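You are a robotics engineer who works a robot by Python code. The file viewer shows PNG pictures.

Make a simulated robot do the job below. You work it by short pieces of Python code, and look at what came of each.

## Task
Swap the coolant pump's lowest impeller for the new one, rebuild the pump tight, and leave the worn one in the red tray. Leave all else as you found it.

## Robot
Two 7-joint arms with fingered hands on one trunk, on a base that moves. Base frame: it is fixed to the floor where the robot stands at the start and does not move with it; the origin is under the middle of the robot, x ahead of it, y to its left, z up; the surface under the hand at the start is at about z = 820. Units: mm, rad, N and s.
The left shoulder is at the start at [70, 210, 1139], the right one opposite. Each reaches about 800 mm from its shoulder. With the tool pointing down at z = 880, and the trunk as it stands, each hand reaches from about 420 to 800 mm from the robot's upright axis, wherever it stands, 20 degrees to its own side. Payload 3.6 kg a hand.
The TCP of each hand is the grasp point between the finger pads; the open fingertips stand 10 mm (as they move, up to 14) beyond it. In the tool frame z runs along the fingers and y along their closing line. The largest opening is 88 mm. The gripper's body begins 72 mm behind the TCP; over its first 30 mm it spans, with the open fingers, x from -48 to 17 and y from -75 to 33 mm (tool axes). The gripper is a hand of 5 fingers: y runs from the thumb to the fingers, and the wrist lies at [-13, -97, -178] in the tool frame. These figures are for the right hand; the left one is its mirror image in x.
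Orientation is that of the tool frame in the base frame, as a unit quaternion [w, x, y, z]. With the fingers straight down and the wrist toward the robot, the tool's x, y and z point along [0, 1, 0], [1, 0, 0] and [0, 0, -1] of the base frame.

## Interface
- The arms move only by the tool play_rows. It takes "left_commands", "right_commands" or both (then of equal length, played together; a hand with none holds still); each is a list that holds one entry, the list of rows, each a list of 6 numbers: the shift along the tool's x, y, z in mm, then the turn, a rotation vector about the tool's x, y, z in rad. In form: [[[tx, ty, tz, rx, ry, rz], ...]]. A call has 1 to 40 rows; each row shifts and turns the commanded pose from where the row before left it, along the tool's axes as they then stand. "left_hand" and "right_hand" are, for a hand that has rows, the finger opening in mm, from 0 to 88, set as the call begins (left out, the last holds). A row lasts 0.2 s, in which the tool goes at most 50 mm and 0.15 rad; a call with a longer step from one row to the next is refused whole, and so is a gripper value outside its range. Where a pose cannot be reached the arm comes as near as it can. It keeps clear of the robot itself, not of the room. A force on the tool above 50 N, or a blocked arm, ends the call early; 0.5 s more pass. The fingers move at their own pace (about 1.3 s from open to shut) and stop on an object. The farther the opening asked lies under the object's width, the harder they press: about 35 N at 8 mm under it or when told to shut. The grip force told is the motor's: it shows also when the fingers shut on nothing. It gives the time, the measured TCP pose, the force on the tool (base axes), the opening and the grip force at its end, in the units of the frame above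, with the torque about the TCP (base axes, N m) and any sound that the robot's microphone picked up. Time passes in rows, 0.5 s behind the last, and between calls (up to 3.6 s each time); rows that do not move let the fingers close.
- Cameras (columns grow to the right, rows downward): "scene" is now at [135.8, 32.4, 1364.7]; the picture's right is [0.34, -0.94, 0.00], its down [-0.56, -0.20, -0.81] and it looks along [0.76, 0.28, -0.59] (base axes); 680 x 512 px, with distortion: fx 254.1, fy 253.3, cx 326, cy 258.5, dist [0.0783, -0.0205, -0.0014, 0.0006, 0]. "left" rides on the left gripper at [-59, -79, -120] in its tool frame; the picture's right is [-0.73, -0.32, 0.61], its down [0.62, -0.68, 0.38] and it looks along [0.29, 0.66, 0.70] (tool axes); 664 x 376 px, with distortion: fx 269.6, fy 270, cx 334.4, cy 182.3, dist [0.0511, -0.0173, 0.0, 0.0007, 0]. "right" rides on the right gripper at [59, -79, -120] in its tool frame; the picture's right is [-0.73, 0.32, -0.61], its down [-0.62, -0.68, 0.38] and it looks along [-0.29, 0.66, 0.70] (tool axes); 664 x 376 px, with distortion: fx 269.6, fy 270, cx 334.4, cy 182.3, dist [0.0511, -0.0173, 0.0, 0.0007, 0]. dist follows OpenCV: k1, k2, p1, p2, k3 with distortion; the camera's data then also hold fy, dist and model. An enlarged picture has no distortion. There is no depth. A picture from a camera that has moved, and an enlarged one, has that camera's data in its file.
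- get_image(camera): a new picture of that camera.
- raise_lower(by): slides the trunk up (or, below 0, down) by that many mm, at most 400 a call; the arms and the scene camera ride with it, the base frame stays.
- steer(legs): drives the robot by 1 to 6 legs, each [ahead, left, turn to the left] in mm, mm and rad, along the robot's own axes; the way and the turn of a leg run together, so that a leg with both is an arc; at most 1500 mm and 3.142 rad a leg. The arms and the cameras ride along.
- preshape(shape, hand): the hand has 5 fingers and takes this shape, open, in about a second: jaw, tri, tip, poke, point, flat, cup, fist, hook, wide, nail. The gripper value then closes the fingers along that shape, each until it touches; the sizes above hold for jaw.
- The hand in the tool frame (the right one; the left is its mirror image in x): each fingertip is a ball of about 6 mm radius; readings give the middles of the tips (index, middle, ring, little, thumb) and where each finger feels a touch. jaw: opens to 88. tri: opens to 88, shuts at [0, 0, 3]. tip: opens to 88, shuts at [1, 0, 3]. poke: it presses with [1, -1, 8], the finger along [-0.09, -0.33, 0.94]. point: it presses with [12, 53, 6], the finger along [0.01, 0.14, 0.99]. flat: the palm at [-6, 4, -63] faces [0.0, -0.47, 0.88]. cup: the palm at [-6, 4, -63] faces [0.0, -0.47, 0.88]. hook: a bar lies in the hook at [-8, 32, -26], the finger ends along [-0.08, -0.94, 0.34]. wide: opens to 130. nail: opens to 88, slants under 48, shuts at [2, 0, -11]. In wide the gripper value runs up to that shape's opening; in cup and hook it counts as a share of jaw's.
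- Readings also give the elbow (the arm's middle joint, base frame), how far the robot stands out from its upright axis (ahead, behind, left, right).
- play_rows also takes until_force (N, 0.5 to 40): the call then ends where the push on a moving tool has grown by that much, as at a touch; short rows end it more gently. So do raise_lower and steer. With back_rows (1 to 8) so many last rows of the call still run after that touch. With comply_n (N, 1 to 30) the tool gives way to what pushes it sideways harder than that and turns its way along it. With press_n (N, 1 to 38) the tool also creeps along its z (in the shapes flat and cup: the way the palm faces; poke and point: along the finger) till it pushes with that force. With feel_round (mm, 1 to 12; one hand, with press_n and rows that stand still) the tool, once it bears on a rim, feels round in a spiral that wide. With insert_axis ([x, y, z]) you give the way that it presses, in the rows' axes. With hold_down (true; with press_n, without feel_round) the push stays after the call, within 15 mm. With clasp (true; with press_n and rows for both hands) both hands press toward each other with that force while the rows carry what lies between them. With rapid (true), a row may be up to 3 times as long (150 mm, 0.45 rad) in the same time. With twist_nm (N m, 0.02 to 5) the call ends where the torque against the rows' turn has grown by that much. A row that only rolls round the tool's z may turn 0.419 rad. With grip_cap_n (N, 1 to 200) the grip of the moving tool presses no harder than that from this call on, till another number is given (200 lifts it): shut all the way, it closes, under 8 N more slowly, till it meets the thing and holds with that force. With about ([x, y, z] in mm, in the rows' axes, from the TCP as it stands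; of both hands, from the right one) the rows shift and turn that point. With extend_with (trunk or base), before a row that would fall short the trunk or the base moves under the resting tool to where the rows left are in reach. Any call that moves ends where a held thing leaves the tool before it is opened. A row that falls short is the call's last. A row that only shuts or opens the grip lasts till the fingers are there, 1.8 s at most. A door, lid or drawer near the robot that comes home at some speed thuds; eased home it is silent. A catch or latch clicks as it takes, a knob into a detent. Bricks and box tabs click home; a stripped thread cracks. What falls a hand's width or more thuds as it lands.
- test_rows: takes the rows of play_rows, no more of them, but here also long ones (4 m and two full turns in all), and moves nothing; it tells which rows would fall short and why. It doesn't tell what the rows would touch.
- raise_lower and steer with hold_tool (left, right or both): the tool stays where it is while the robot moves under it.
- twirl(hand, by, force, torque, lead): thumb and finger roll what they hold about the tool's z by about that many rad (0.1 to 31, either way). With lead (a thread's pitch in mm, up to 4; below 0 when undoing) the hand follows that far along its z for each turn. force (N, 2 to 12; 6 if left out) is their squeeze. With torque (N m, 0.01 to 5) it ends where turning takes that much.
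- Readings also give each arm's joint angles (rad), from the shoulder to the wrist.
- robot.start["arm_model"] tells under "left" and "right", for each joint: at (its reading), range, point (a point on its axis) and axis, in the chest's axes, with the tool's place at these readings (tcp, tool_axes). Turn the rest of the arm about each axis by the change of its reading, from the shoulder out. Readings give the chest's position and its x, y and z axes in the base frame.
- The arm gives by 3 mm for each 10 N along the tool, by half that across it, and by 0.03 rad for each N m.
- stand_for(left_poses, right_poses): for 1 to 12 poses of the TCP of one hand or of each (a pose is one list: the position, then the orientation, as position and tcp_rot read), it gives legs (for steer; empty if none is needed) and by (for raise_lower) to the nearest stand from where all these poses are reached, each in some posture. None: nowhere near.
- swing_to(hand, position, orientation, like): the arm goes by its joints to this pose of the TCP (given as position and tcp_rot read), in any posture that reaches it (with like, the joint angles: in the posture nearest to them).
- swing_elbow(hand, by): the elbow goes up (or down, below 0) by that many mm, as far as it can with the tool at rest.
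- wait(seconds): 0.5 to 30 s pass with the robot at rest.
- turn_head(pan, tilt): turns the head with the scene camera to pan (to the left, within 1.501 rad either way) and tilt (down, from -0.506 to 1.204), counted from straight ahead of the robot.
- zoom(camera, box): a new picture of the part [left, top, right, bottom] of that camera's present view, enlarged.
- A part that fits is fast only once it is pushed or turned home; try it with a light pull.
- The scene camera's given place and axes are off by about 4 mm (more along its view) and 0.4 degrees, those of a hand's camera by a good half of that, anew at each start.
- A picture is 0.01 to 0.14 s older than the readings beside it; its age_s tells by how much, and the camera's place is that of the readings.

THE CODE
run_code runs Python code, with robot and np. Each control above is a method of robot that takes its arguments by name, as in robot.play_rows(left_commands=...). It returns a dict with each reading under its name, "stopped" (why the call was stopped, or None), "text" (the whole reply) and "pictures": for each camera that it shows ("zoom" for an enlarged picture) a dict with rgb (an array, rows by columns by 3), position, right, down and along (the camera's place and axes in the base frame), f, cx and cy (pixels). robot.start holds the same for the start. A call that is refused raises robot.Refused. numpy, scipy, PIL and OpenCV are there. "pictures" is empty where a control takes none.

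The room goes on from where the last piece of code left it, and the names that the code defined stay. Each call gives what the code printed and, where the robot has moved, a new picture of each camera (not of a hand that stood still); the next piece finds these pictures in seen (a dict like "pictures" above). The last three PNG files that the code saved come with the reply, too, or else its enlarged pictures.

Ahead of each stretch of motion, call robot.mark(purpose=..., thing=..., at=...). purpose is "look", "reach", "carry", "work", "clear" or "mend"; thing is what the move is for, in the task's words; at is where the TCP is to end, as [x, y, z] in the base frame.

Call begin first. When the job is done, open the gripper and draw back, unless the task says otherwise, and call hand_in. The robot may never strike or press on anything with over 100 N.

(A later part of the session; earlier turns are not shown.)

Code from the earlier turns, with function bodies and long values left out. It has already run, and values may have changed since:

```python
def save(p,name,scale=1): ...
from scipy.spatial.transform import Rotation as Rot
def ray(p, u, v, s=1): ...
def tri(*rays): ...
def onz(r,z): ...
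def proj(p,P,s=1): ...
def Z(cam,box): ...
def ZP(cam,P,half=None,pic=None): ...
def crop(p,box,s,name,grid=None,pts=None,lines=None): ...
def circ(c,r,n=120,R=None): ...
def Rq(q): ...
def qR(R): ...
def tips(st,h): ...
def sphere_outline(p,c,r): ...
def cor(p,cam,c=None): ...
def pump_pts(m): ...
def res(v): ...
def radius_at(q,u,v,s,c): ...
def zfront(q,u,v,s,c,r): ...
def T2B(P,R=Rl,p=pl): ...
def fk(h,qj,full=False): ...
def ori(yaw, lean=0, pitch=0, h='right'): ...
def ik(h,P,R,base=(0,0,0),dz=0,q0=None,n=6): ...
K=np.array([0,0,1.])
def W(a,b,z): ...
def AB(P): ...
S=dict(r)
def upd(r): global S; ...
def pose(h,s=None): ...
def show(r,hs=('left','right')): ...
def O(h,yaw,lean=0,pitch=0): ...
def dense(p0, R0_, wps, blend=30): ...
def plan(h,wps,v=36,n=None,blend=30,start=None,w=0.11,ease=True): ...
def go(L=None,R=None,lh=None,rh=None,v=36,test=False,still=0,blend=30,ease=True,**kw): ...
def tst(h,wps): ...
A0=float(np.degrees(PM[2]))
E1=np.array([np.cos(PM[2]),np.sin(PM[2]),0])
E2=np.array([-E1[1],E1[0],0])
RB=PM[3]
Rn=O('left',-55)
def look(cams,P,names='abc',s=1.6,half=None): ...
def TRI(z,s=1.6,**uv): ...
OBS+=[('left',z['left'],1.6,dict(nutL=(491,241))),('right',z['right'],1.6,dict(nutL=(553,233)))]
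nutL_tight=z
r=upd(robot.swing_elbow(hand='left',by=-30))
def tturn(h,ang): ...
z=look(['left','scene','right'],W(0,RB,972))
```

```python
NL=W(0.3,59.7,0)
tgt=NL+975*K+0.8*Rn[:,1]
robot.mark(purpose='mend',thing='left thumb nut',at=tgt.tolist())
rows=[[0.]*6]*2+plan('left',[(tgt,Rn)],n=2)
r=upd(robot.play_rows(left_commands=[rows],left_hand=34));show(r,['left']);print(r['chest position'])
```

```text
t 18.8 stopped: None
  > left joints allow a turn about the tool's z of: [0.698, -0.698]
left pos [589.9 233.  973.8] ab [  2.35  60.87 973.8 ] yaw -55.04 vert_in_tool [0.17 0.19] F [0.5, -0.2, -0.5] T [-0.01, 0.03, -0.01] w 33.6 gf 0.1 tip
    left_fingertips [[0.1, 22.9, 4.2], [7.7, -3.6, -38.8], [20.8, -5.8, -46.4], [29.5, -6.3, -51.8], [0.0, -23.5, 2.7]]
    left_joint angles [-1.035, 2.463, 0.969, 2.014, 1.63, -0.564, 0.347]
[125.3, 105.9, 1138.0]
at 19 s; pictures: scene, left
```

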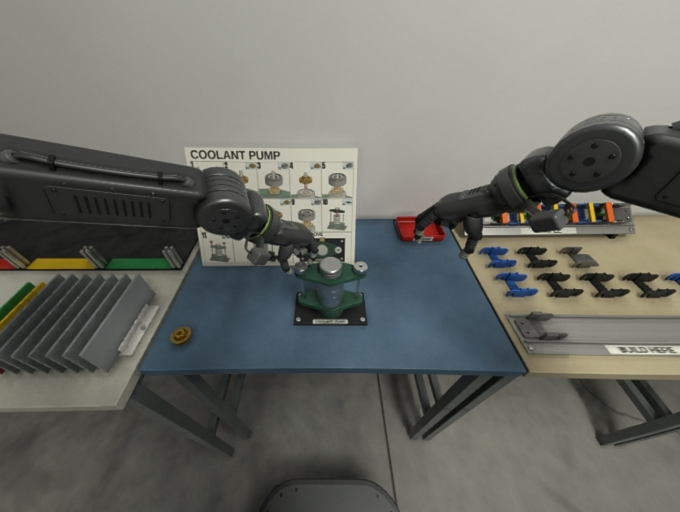

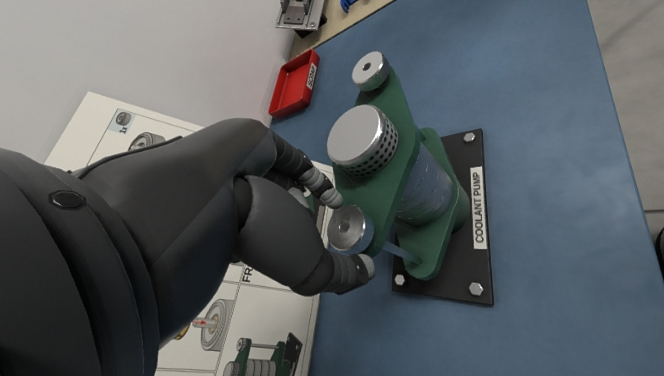

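```python
r=go([(tgt,Rn)],ease=False)
robot.mark(purpose='work',thing='left thumb nut',at=W(0,RB,977).tolist())
r=upd(robot.twirl(hand='left',by=-12.6,force=10,lead=-1.0));show(r,['left']);print(r['chest position'])
z=look(['left','scene','right'],W(0,RB,972))
```

```text
t 19.6 stopped: None
  > left joints allow a turn about the tool's z of: [0.698, -0.698]
left pos [587.7 230.2 977.1] ab [ -0.24  58.43 977.1 ] yaw -55.15 vert_in_tool [-0.23 -0.34] F [-0.1, 0.8, 1.0] T [0.06, 0.01, 0.04] w 33.6 gf 0.0 tip
    left_fingertips [[0.1, 22.9, 4.2], [7.7, -3.6, -38.8], [20.8, -5.8, -46.4], [29.5, -6.3, -51.8], [0.0, -23.5, 2.7]]
    left_joint angles [-1.033, 2.466, 0.976, 2.012, 1.648, -0.572, 0.342]
t 37.1 stopped: the grip shut on nothing
  > fingers rolled: -0.332
  > strokes: 1
  > stopped: the grip shut on nothing
left pos [589.7 230.7 984.7] ab [  1.81  58.63 984.7 ] yaw -53.96 vert_in_tool [-0.27 -0.24] F [0.0, -0.7, -0.5] T [-0.02, -0.01, 0.0] w 0.0 gf 21.8 tip
    left_mean force [-0.24, 0.18, 0.87]
    left_fingertips [[-4.5, -11.1, -4.3], [7.8, 0.3, -44.1], [21.1, -5.1, -52.7], [30.2, -6.1, -58.9], [4.6, 9.6, -3.8]]
    left_joint angles [-0.935, 2.517, 0.881, 2.014, 1.717, -0.506, 0.351]
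[125.3, 105.8, 1138.0]
at 37 s; pictures: scene, left, a.png, b.png, c.png
```

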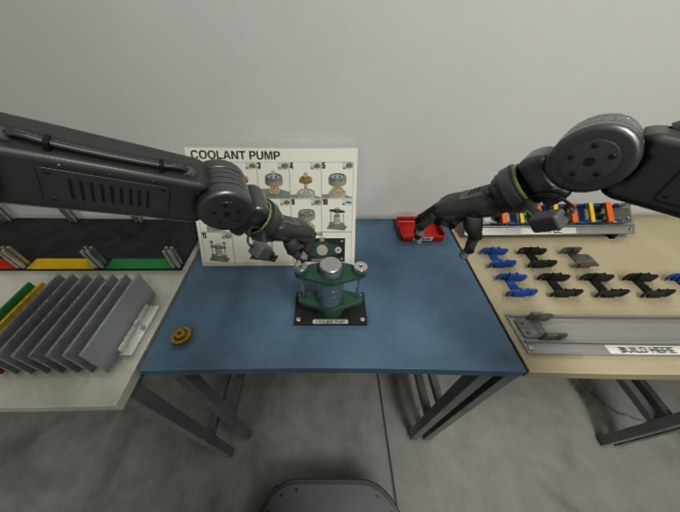

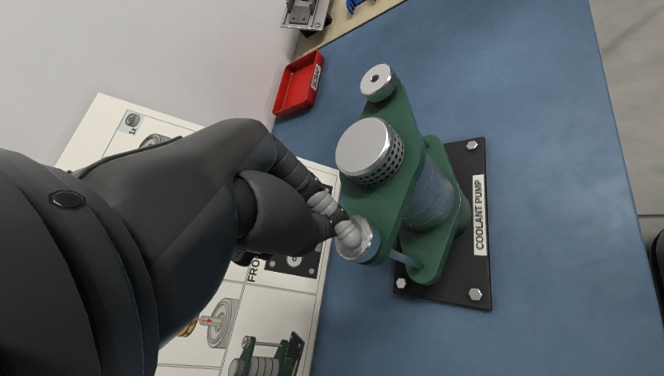

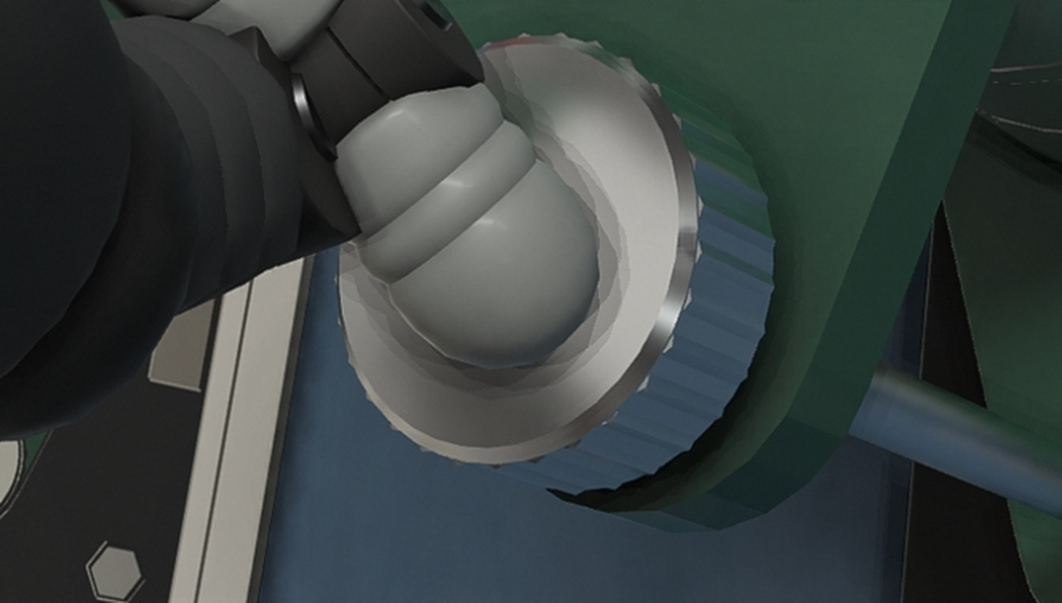

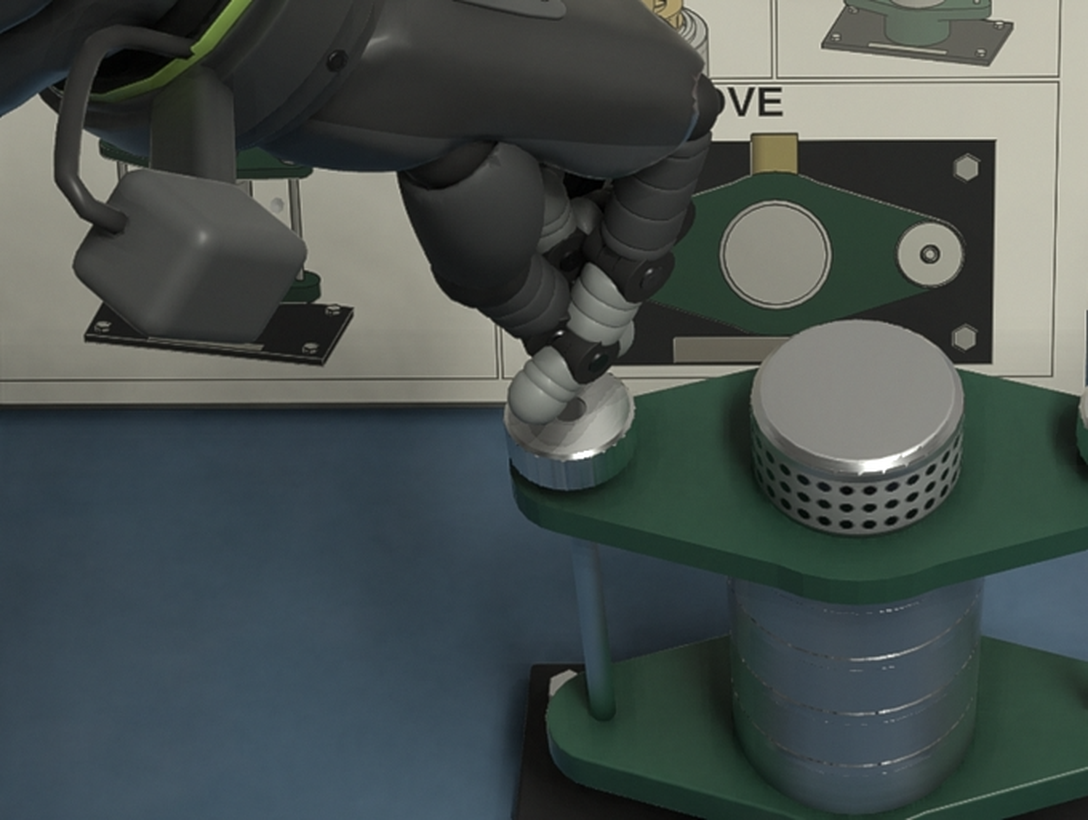

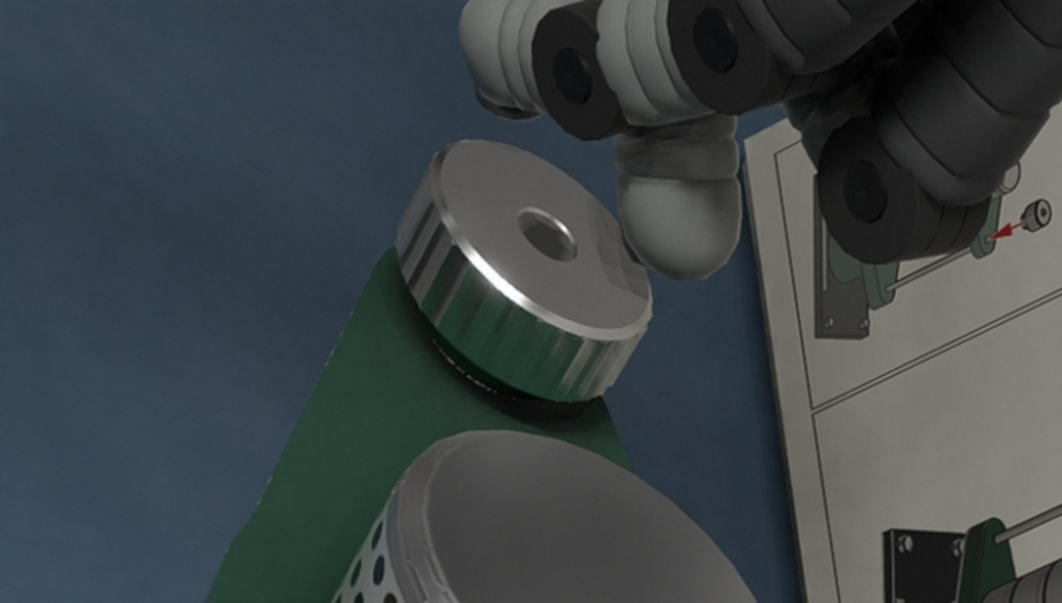

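```python
def chest(s=None):
    s=s or S;return np.array(s['chest position']),np.array(s['chest axes']).T
def fkW(h,qj):
    c,Rc=chest();p,R,pts=fk(h,qj,True);return c+Rc@p,Rc@R,[c+Rc@x for x in pts]
BASE=(124.5,106,8.25)
qn=np.array(S['left_joint angles']);print(AB(fkW('left',qn)[0]))
qg,e,m,el=ik('left',W(0,60,1030),O('left',-30),BASE,0,q0=[1.8,0.8,-1.7,2,1.3,-0.95,0.6],n=1);print(qg,e,m,el)
def swingpath(q0,q1):
    for u in np.linspace(0,1,11):
        p,R,pts=fkW('left',q0+(q1-q0)*u);print(round(u,1),AB(p),'tilt',round(np.degrees(np.arccos(-R[2,2]))),'elbow',AB(pts[3]))
swingpath(qn,qg)
for ab in ((-90,170),(-120,210)):
    qm,e,m,el=ik('left',W(*ab,1050),O('left',-45),BASE,0,q0=[-0.6,2.0,0.6,2.3,1.7,-0.6,0.3],n=1);print(ab,qm,e,m,el)
    swingpath(qm,qg)
```

```text
[ -0.08  56.35 985.73]
[ 2.07  0.7  -1.91  2.09  1.37 -0.96  0.99] 0.0067401544974508825 0.421442594498572 [ 358.56  530.11 1252.4 ]
0.0 [ -0.08  56.35 985.73] tilt 0 elbow [-184.98  371.83 1279.37]
0.1 [  37.68  184.88 1029.06] tilt 6 elbow [-254.35  420.76 1305.36]
0.2 [  35.37  289.97 1058.63] tilt 7 elbow [-322.54  462.03 1297.  ]
0.3 [  17.14  353.87 1059.82] tilt 9 elbow [-373.38  493.17 1259.39]
0.4 [   5.92  368.23 1040.01] tilt 17 elbow [-395.15  512.37 1205.12]
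0.5 [   9.59  335.67 1018.14] tilt 25 elbow [-383.89  518.74 1151.03]
0.6 [  20.05  268.93 1009.08] tilt 31 elbow [-344.5   512.36 1113.58]
0.7 [  23.83  187.7  1014.01] tilt 32 elbow [-289.14  494.23 1104.54]
0.8 [  15.34  114.01 1022.92] tilt 27 elbow [-233.81  466.08 1128.14]
0.9 [   2.53   67.26 1026.54] tilt 16 elbow [-194.13  430.09 1180.57]
code25:11: RuntimeWarning: invalid value encountered in arccos
  p,R,pts=fkW('left',q0+(q1-q0)*u);print(round(u,1),AB(p),'tilt',round(np.degrees(np.arccos(-R[2,2]))),'elbow',AB(pts[3]))
Traceback (most recent call last):
  File "code25", line 12, in <module>
    swingpath(qn,qg)
    ~~~~~~~~~^^^^^^^
  File "code25", line 11, in swingpath
    p,R,pts=fkW('left',q0+(q1-q0)*u);print(round(u,1),AB(p),'tilt',round(np.degrees(np.arccos(-R[2,2]))),'elbow',AB(pts[3]))
                                                                   ~~~~~^^^^^^^^^^^^^^^^^^^^^^^^^^^^^^^^
ValueError: cannot convert float NaN to integer
at 37 s; pictures: none, as the robot has not moved
```

```python
def swingpath(q0,q1):
    for u in np.linspace(0,1,9):
        p,R,pts=fkW('left',q0+(q1-q0)*u);print('  ',round(u,2),AB(p),'tilt',round(np.degrees(np.arccos(np.clip(-R[2,2],-1,1)))),'elbow',AB(pts[3]))
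for ab in ((-70,190),(-100,230)):
    qm,e,m,el=ik('left',W(*ab,1030),O('left',-45),BASE,0,q0=[-0.8,2.0,0.8,2.3,1.7,-0.6,0.3],n=1);print(ab,qm,e,m,el)
    swingpath(qm,qg)
tst('left',[(W(0,60,1010),O('left',-55)),(W(-100,230,1030),O('left',-45))])
```

```text
(-70, 190) [-0.46  2.01  0.58  2.32  1.78 -0.73  0.23] 0.001126232401188984 0.1921810260572796 [ 207.66  602.75 1257.49]
   0.0 [ -69.58  189.87 1028.66] tilt 0 elbow [-320.31  482.56 1256.98]
   0.12 [ -56.32  242.67 1037.57] tilt 7 elbow [-365.46  504.75 1224.24]
   0.25 [ -47.85  261.52 1034.37] tilt 16 elbow [-383.2   516.64 1176.15]
   0.38 [ -36.15  244.39 1027.26] tilt 24 elbow [-369.95  517.45 1128.83]
   0.5 [ -23.57  198.48 1024.92] tilt 30 elbow [-330.62  507.4  1098.04]
   0.62 [ -16.9   138.7  1028.12] tilt 31 elbow [-277.18  487.56 1094.91]
   0.75 [ -17.4    84.14 1030.38] tilt 26 elbow [-225.19  459.72 1123.18]
   0.88 [ -15.98   53.4  1027.58] tilt 16 elbow [-189.69  426.   1178.78]
   1.0 [   0.46   59.9  1028.4 ] tilt 0 elbow [-181.75  388.53 1251.47]
(-100, 230) [-0.01  1.91  0.14  2.39  1.87 -0.76  0.05] 0.001913712919728574 0.12693194408133213 [ 149.98  610.94 1245.59]
   0.0 [ -99.6   229.87 1028.76] tilt 0 elbow [-376.2   499.15 1245.24]
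   0.12 [ -85.48  244.63 1030.18] tilt 9 elbow [-391.75  513.45 1199.28]
   0.25 [ -70.57  236.21 1027.02] tilt 17 elbow [-383.38  518.59 1153.65]
   0.38 [ -54.91  207.03 1024.72] tilt 24 elbow [-353.85  514.55 1118.75]
   0.5 [ -41.82  163.89 1025.63] tilt 28 elbow [-310.01  501.87 1102.73]
   0.62 [ -33.78  116.79 1027.86] tilt 27 elbow [-261.39  481.56 1109.96]
   0.75 [ -28.73   77.16 1027.91] tilt 22 elbow [-218.21  454.92 1140.4 ]
   0.88 [ -19.84   55.64 1025.66] tilt 13 elbow [-189.52  423.42 1189.96]
   1.0 [   0.46   59.9  1028.4 ] tilt 0 elbow [-181.75  388.53 1251.47]
5 every row is in reach
at 37 s; pictures: scene
```

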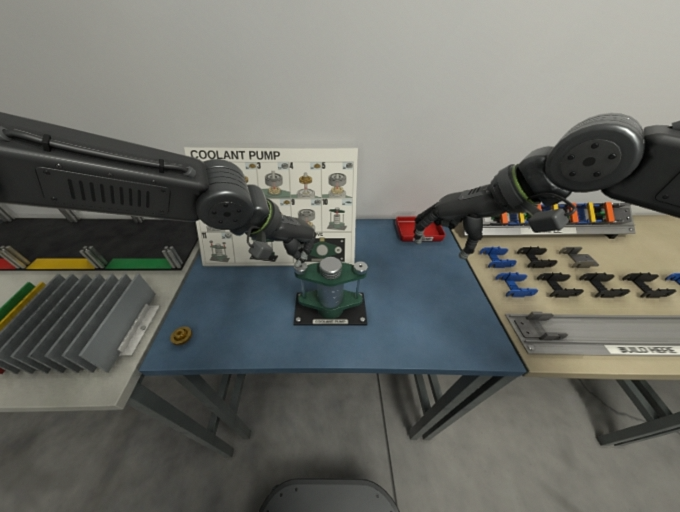

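```python
robot.mark(purpose='mend',thing='left thumb nut',at=W(0,60,1035).tolist())
r=go([(W(0,62,1015),O('left',-54),15),(W(-100,230,1035),O('left',-45))],lh=36)
upd(robot.preshape(shape='tri',hand='left'))
qg,e,m,el=ik('left',W(0,60,1035),O('left',-55),BASE,0,q0=[1.8,0.8,-1.7,2,1.3,-0.95,0.6],n=1);print(qg)
r=upd(robot.swing_to(hand='left',position=W(0,60,1035).tolist(),orientation=qR(O('left',-55)),like=[float(x) for x in qg]));show(r,['left']);print(r['left_elbow'],r['chest position'])
```

```text
t 39.3 stopped: None
  > left joints allow a turn about the tool's z of: [1.745, -0.349]
left pos [ 464.3  383.9 1034.7] ab [ -99.65  228.63 1034.7 ] yaw -45.09 vert_in_tool [0. 0.] F [-0.6, 0.6, 0.0] T [0.0, -0.01, -0.01] w 34.7 gf 0.0 tip
    left_fingertips [[-0.4, 23.1, 3.8], [7.7, -3.6, -37.9], [20.5, -5.8, -47.2], [30.8, -6.7, -52.2], [-0.6, -24.9, 2.0]]
    left_joint angles [-0.442, 1.7, 0.693, 2.389, 1.747, -1.011, 0.138]
[ 2.01  0.76 -1.86  1.98  1.7  -0.84  0.28]
t 44.4 stopped: None
left pos [ 589.   231.4 1035.2] ab [   1.22   59.42 1035.2 ] yaw -54.68 vert_in_tool [0. 0.] F [-0.2, -0.3, 0.4] T [-0.02, 0.0, -0.01] w 84.0 gf 0.1 tri
    left_fingertips [[-6.9, 50.5, 1.4], [7.2, 49.8, 2.6], [20.5, -5.8, -47.2], [30.8, -6.7, -52.2], [0.3, -50.3, 1.7]]
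    left_joint angles [2.042, 0.75, -1.895, 1.988, 1.712, -0.817, 0.286]
[353.0, 543.9, 1240.5] [124.9, 105.7, 1139.6]
at 44 s; pictures: scene, left
```

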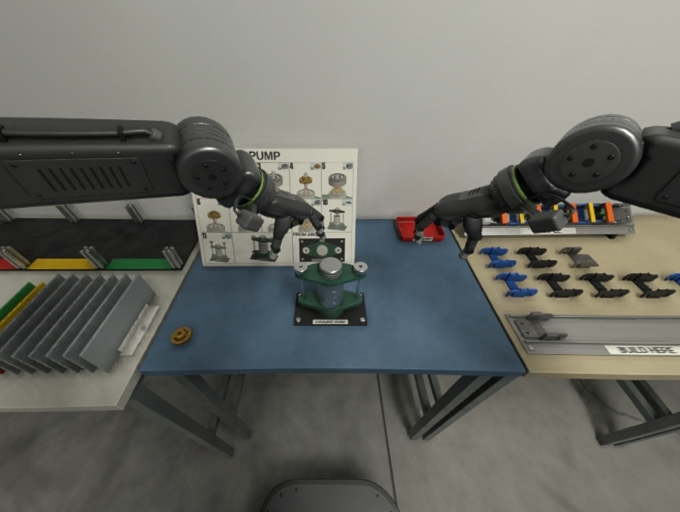

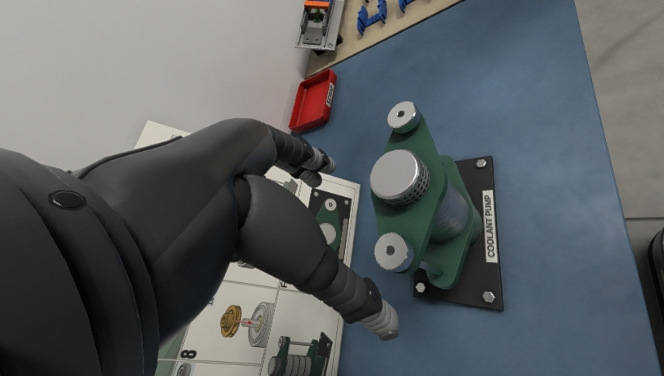

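```python
zz=nutL_tight;p_=np.array([588.6,230.2,974.9]);R_=O('left',-55)
for n,(a,b) in dict(DIP=((722,338),(708,423)),PIP=((739,266),(802,298)),tip=((686,366),(660,445)),thumb=((462,479),(402,50))).items():
    P_,e=tri(ray(cor(zz['scene'],'scene'),*a,1.6),ray(cor(zz['right'],'right'),*b,1.6));print(n,(P_-p_)@R_,e)
o,d=ray(cor(zz['scene'],'scene'),437,455,1.6);o=(o-p_)@R_;d=d@R_;print('thumb IP',o+d*(-8-o[0])/d[0])
for y0,y1 in ((-55,90),(-55,-160)):
    ys=np.arange(y0,y1,10*np.sign(y1-y0))
    rows=plan('left',[(W(0,60,974),O('left',y0))],v=48,ease=False);n0=len(rows)
    rows+=[[0,0,0,0,0,float(-np.radians(10)*np.sign(y1-y0))]]*len(ys)
    t=robot.test_rows(left_commands=[rows]);print(n0,t['text'].split('\nleft fingertips')[0])
```

```text
DIP [ -8.04  31.3  -10.62] [0.22 0.22]
PIP [-11.05  34.32 -31.83] [0.02 0.02]
tip [-2.78 25.37 -0.3 ] [0.45 0.45]
thumb [ -0.85 -27.87   0.84] [0.85 0.85]
thumb IP [ -8.   -35.03 -16.45]
2 every row is in reach
2 left hand would fall short: row 12, 13 (row 12: joint 5, 6 at its end (1 is at the shoulder); short by 1.0 mm and 0.07 rad; the last pose is in reach with the trunk moved by 100.0 mm; with extend_with the robot looks for a place from which the rows are in reach)
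at 44 s; pictures: scene
```

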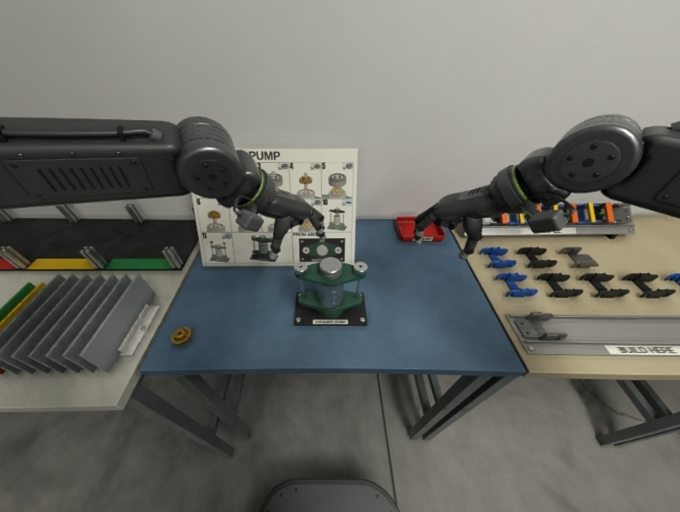

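```python
robot.mark(purpose='reach',thing='left thumb nut',at=(NL+974*K).tolist())
Y0=-125
r=go([(NL+998*K,O('left',Y0),8),(NL+974*K,O('left',Y0))],lh=36,v=14,still=2)
print(r['chest position'])
z=look(['left','scene','right'],W(0,RB,972))
```

```text
t 47.9 stopped: None
  > left joints allow a turn about the tool's z of: [0.349, -1.222]
left pos [586.4 230.6 973.2] ab [ -1.47  59.01 973.2 ] yaw -125.41 vert_in_tool [-0.22  0.05] F [0.9, 1.0, -1.4] T [-0.02, 0.0, -0.01] w 36.4 gf 0.2 tri
    left_mean force [0.39, 0.18, -0.21]
    left_fingertips [[-6.5, 25.0, 2.8], [7.6, 23.7, 3.1], [21.3, -6.6, -46.4], [30.8, -6.7, -52.2], [0.5, -24.9, 2.0]]
    left_joint angles [1.728, 0.545, -1.759, 1.492, 2.346, -1.306, -1.374]
[124.9, 105.6, 1138.2]
at 48 s; pictures: scene, left, a.png, b.png, c.png
```

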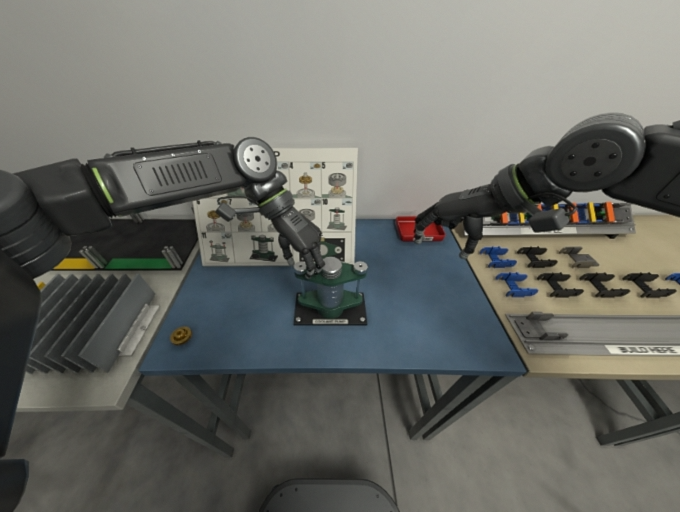

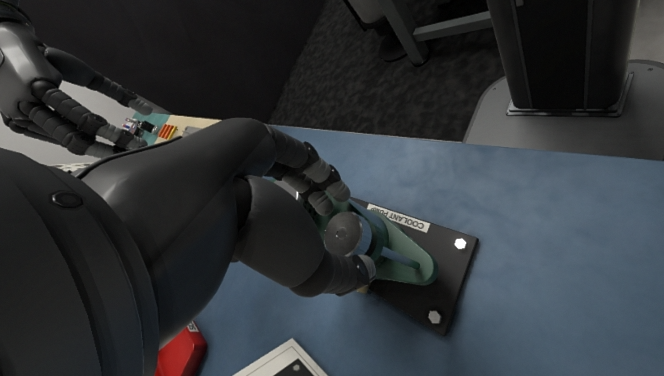

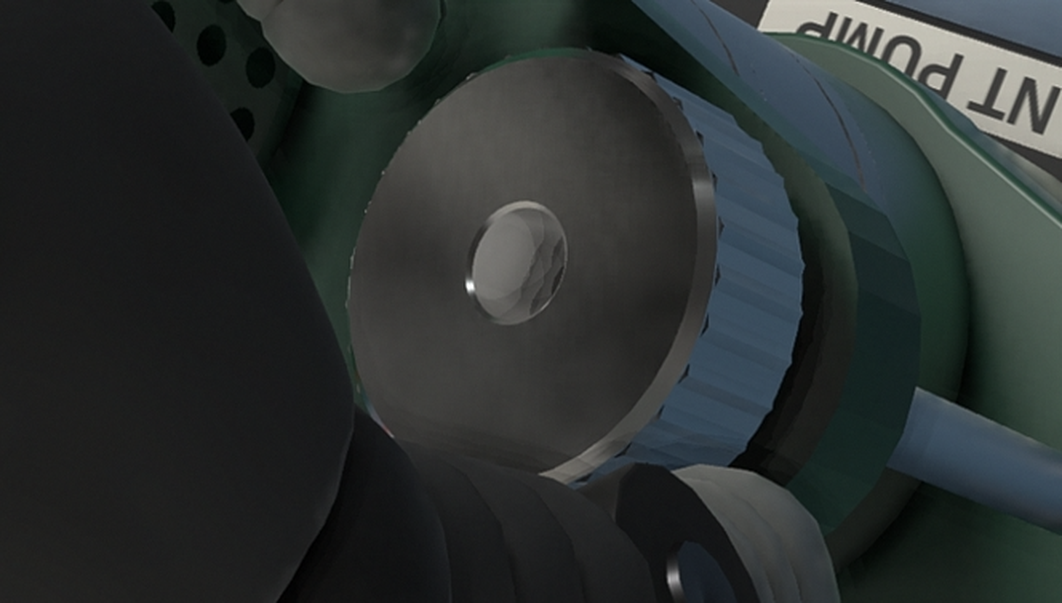

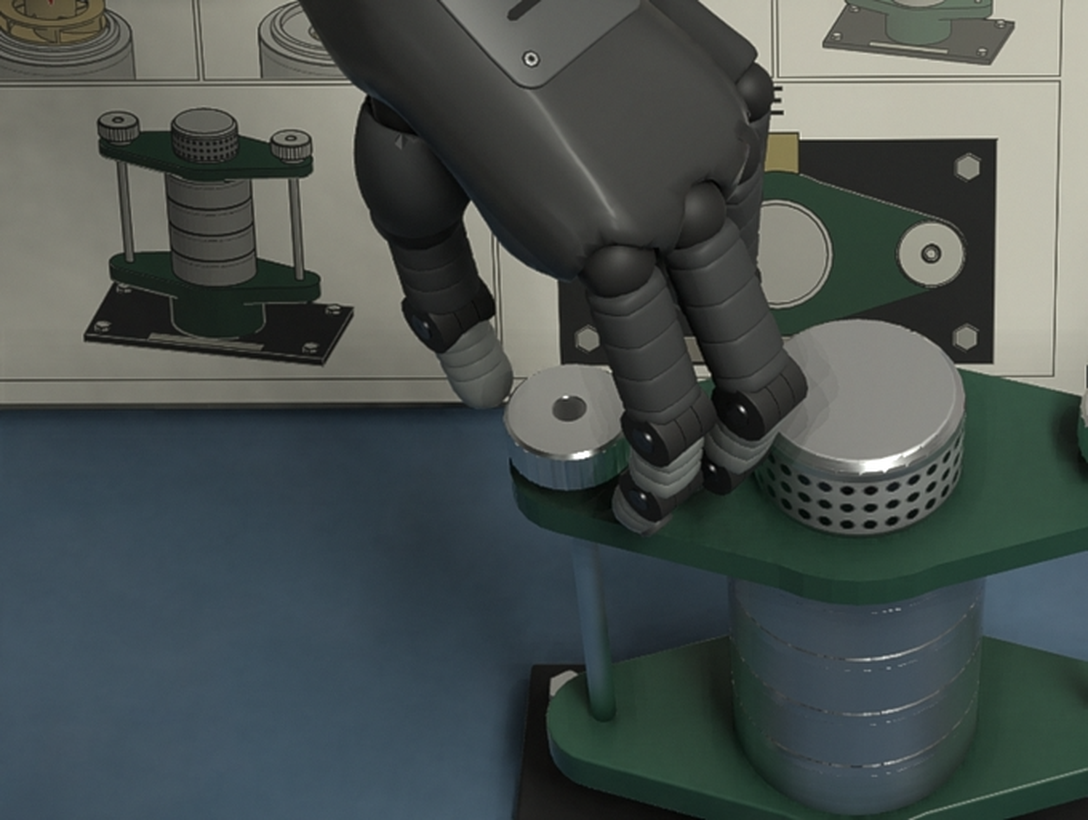

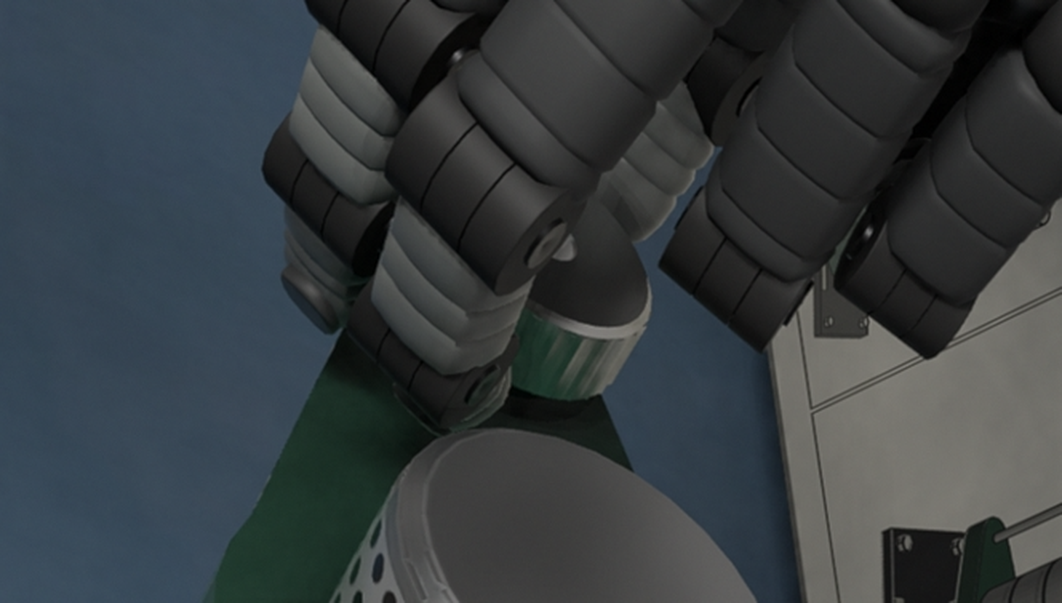

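```python
CMD={'left':(W(-0.92,60.28,973.8),O('left',-125.32)),'right':pose('right')}
def apply_rows(p,R,rows):
    for r_ in rows:
        p=p+R@np.array(r_[:3]);R=R@Rot.from_rotvec(r_[3:]).as_matrix()
    return p,R
def brief(r,h):
    p,R=pose(h,r);cp,cR=CMD[h]
    yv=R[:,1];ex=[l for l in r['text'].split('\n') if not l.startswith(('time','left_','right_','trunk','robot x','stands','chest','head','left joints allow','right joints allow'))]
    F=np.array(r.get(h+'_mean force',r[h+'_force']),float)
    print(f"t{r['time']} {h} ab",AB(p),'yaw',round(np.degrees(np.arctan2(yv[1],yv[0]))-A0,1),'err',np.array([(p-cp)@E1,(p-cp)@E2,(p-cp)[2]]),np.degrees(Rot.from_matrix(R@cR.T).as_rotvec()).round(1),'F',np.array([F@E1,F@E2,F[2]]).round(1),'T',r[h+'_torque'],'w',r[h+'_grip_width'],'gf',r[h+'_finger_force'],('STOP '+str(r['stopped'])) if r['stopped'] else '',ex or '')
def play(rowsd,hands=None,**kw):
    a={h+'_commands':[[[float(x) for x in r_] for r_ in rw]] for h,rw in rowsd.items()}
    for h,w_ in (hands or {}).items():
        if w_ is not None: a[h+'_hand']=float(w_)
    r=upd(robot.play_rows(**a,**kw))
    for h,rw in rowsd.items():
        if r['stopped'] or 'press_n' in kw or 'comply_n' in kw: CMD[h]=pose(h)
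        else: CMD[h]=apply_rows(*CMD[h],rw)
        brief(r,h)
    return r
def go(L=None,R=None,lh=None,rh=None,v=36,test=False,still=0,pre=0,blend=30,ease=True,n=None,w=0.11,**kw):
    d={}
    if L is not None: d['left']=L
    if R is not None: d['right']=R
    n=n or max(len(plan(h,w_,v,blend=blend,ease=ease,start=CMD[h],w=w)) for h,w_ in d.items())
    rows={h:[[0.]*6]*pre+plan(h,w_,v,n,blend=blend,ease=ease,start=CMD[h],w=w)+[[0.]*6]*still for h,w_ in d.items()}
    if test:
        t=robot.test_rows(**{h+'_commands':[rw] for h,rw in rows.items()});print(n,t['text'].split('fingertips at')[0]);return t
    return play(rows,dict(left=lh,right=rh),**kw)
def fing(h): print('  tips',S[h+'_fingertips'],'touch',S.get(h+'_touch'))
robot.mark(purpose='work',thing='left thumb nut',at=(NL+974*K).tolist())
r=go([(NL+974.3*K+0.5*E2,O('left',-125))],lh=0,n=1,still=3,grip_cap_n=20);fing('left')
for k in range(4):
    r=play({'left':[[0,0,0,0,0,-0.05]]})
fing('left')
z=look(['left','scene','right'],W(0,RB,972))
```

```text
t49.3 left ab [ -0.26  60.35 974.  ] yaw -124.9 err [-0.56  0.15 -0.3 ] [0.  0.1 0.1] F [-0.5  0.4  0.1] T [-0.03, 0.0, -0.02] w 19.7 gf 14.5  
  tips [[-7.5, 13.1, 3.4], [8.1, 15.2, 2.2], [20.6, -6.0, -49.7], [30.5, -6.3, -54.5], [-0.8, -17.0, 1.9]] touch [[-5.0, 10.7, 3.1], [6.7, 11.1, 2.7], None, None, [-0.4, -13.7, 1.7]]
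t50.1 left ab [ -0.42  60.58 974.3 ] yaw -122.5 err [-0.72  0.38  0.  ] [ 0.   0.1 -0.4] F [-1.7 -0.6  0.2] T [-0.03, -0.04, -0.03] w 18.7 gf 16.8  
t50.7 left ab [ -0.55  60.39 974.2 ] yaw -119.3 err [-0.85  0.19 -0.1 ] [ 0.1  0.3 -0.1] F [-3.5  0.9  0.8] T [-0.03, 0.01, -0.03] w 17.4 gf 19.6  
t51.3 left ab [ -0.57  60.3  974.2 ] yaw -116.6 err [-0.87  0.1  -0.1 ] [ 0.2  0.3 -0.2] F [-3.5  2.   1.3] T [-0.05, -0.02, -0.03] w 17.1 gf 20.0  
t51.9 left ab [ -0.55  60.39 974.2 ] yaw -113.9 err [-0.85  0.19 -0.1 ] [ 0.2  0.4 -0.3] F [-3.4 -0.7  1.3] T [-0.02, 0.02, -0.01] w 17.1 gf 20.0  
  tips [[-7.5, 13.1, 3.4], [8.6, 15.3, 3.1], [20.9, -3.9, -55.1], [31.2, -4.5, -59.5], [0.4, -16.8, 2.0]] touch [[-5.8, 11.0, 3.0], [7.3, 11.8, 3.6], None, None, [0.9, -12.4, 2.3]]
at 52 s; pictures: scene, left, a.png, b.png, c.png
```

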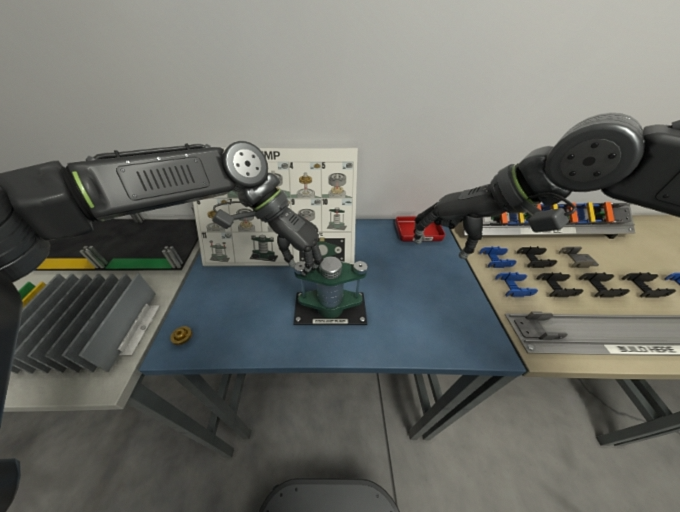

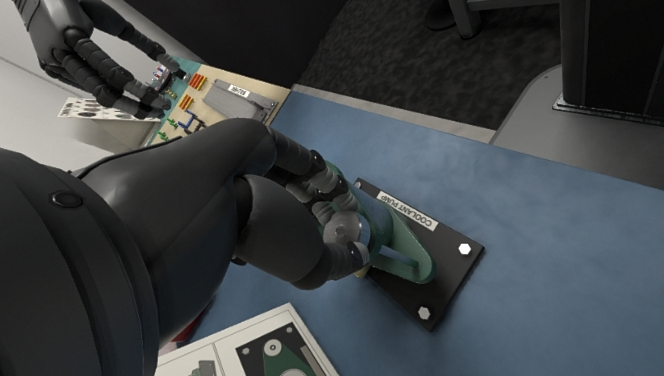

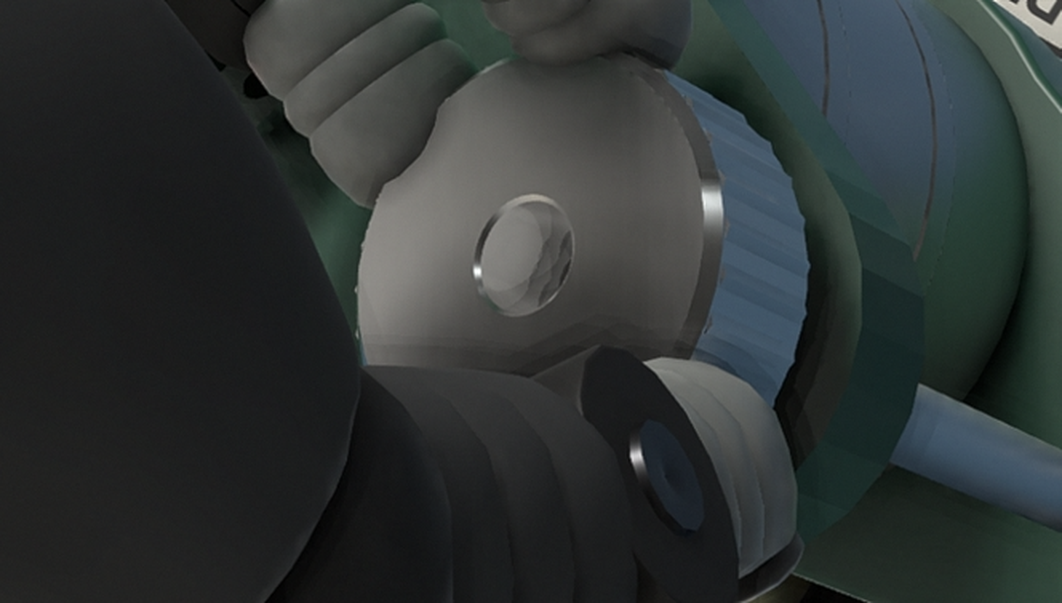

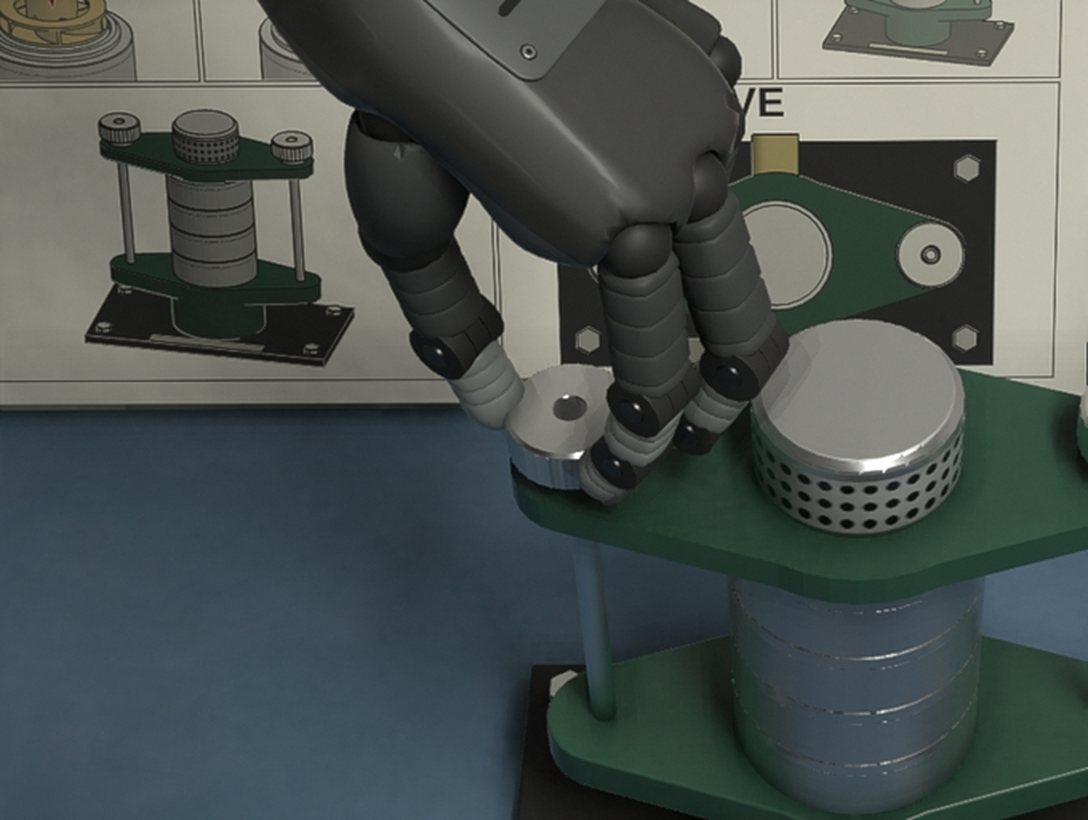

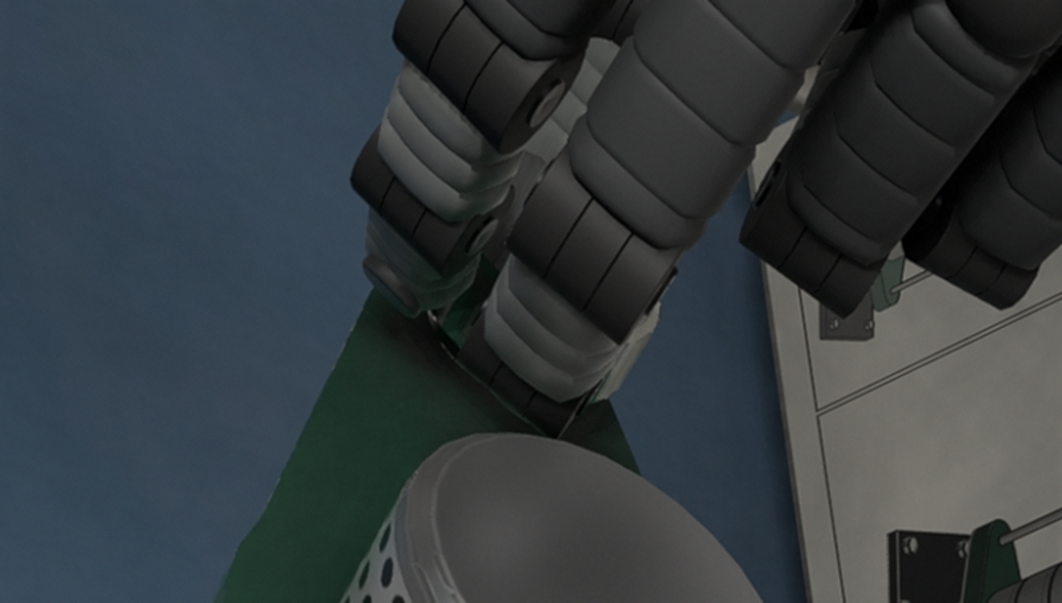

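```python
def roll_rows(h,ang_deg,dz=0,rate=0.27,to=None):
    # turn about the vertical by ang_deg (ccw from above), TCP rises dz (or goes to 'to')
    a=np.radians(ang_deg);N=max(2,int(np.ceil(abs(a)/rate+1.0)))
    wts=np.ones(N)
    if N>=4: wts[0]=0.55;wts[-1]=0.45
    wts/=wts.sum();p,R=CMD[h];d=(np.array(to)-p) if to is not None else dz*K
    rows=[]
    for w_ in wts:
        rv=R.T@(K*a*w_)
        if abs(abs(R[2,2])-1)<1e-3: rv=np.array([0,0,-a*w_])
        rows.append(np.r_[R.T@(d*w_),rv]);R=R@Rot.from_rotvec(rv).as_matrix()
    return rows
def cyaw(h):
    yv=CMD[h][1][:,1];return (np.degrees(np.arctan2(yv[1],yv[0]))-A0+180)%360-180
ZERO=[0.]*6
Y1=55
ctr=NL+0.3*E2
r=play({'left':roll_rows('left',Y1-cyaw('left'),to=ctr+975*K)},grip_cap_n=10)
turned=180
for k in range(2):
    r=play({'left':[ZERO]*1+roll_rows('left',-180,0)},{'left':32})
    r=play({'left':[ZERO]*3+roll_rows('left',180,0.5)},{'left':0},grip_cap_n=10);turned+=180
fing('left')
r=play({'left':[ZERO]*1+roll_rows('left',-180,0)},{'left':32})
z=look(['left','scene','right'],W(0,RB,975))
```

```text
t54.8 left ab [  2.5   59.84 975.1 ] yaw 54.9 err [ 2.2  -0.16  0.1 ] [-0.2  0.1 -0.1] F [5.6 0.7 0. ] T [0.03, -0.04, -0.09] w 19.6 gf 9.9  
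t59.6 left ab [ -0.06  59.61 974.8 ] yaw -124.8 err [-0.36 -0.39 -0.2 ] [-0.1  0.2  0.2] F [0.2 1.2 0.3] T [0.0, 0.02, 0.02] w 31.9 gf 0.1  
t63.7 left ab [  2.93  60.68 974.9 ] yaw 54.9 err [ 2.63  0.68 -0.6 ] [-0.2 -0.1 -0.1] F [4.5 1.3 0. ] T [0.02, 0.0, -0.02] w 19.8 gf 10.2  
t68.2 left ab [  0.68  60.51 974.3 ] yaw -125.0 err [ 0.38  0.51 -1.2 ] [-0.3  0.1  0. ] F [-0.4 -0.   0.2] T [0.02, 0.01, 0.01] w 32.4 gf 0.0  
t72.8 left ab [  1.73  59.45 974.5 ] yaw 54.9 err [ 1.43 -0.55 -1.5 ] [-0.1 -0.3 -0.1] F [3.2 0.8 0.4] T [0.01, -0.01, -0.05] w 20.1 gf 10.1  
  tips [[-7.6, 14.9, 2.6], [7.9, 15.4, 4.3], [21.3, -3.1, -55.4], [31.7, -4.9, -58.5], [-1.5, -17.2, 1.2]] touch [[-5.9, 12.0, 3.3], [6.1, 12.2, 3.9], None, None, [-0.5, -11.4, 2.7]]
t76.9 left ab [  0.96  59.66 977.3 ] yaw -125.0 err [ 0.66 -0.34  1.3 ] [-0.4  0.3  0. ] F [-0.3 -0.1  0.3] T [0.01, -0.01, -0.01] w 30.5 gf 0.0
at 77 s; pictures: scene, left, a.png, b.png, c.png
```

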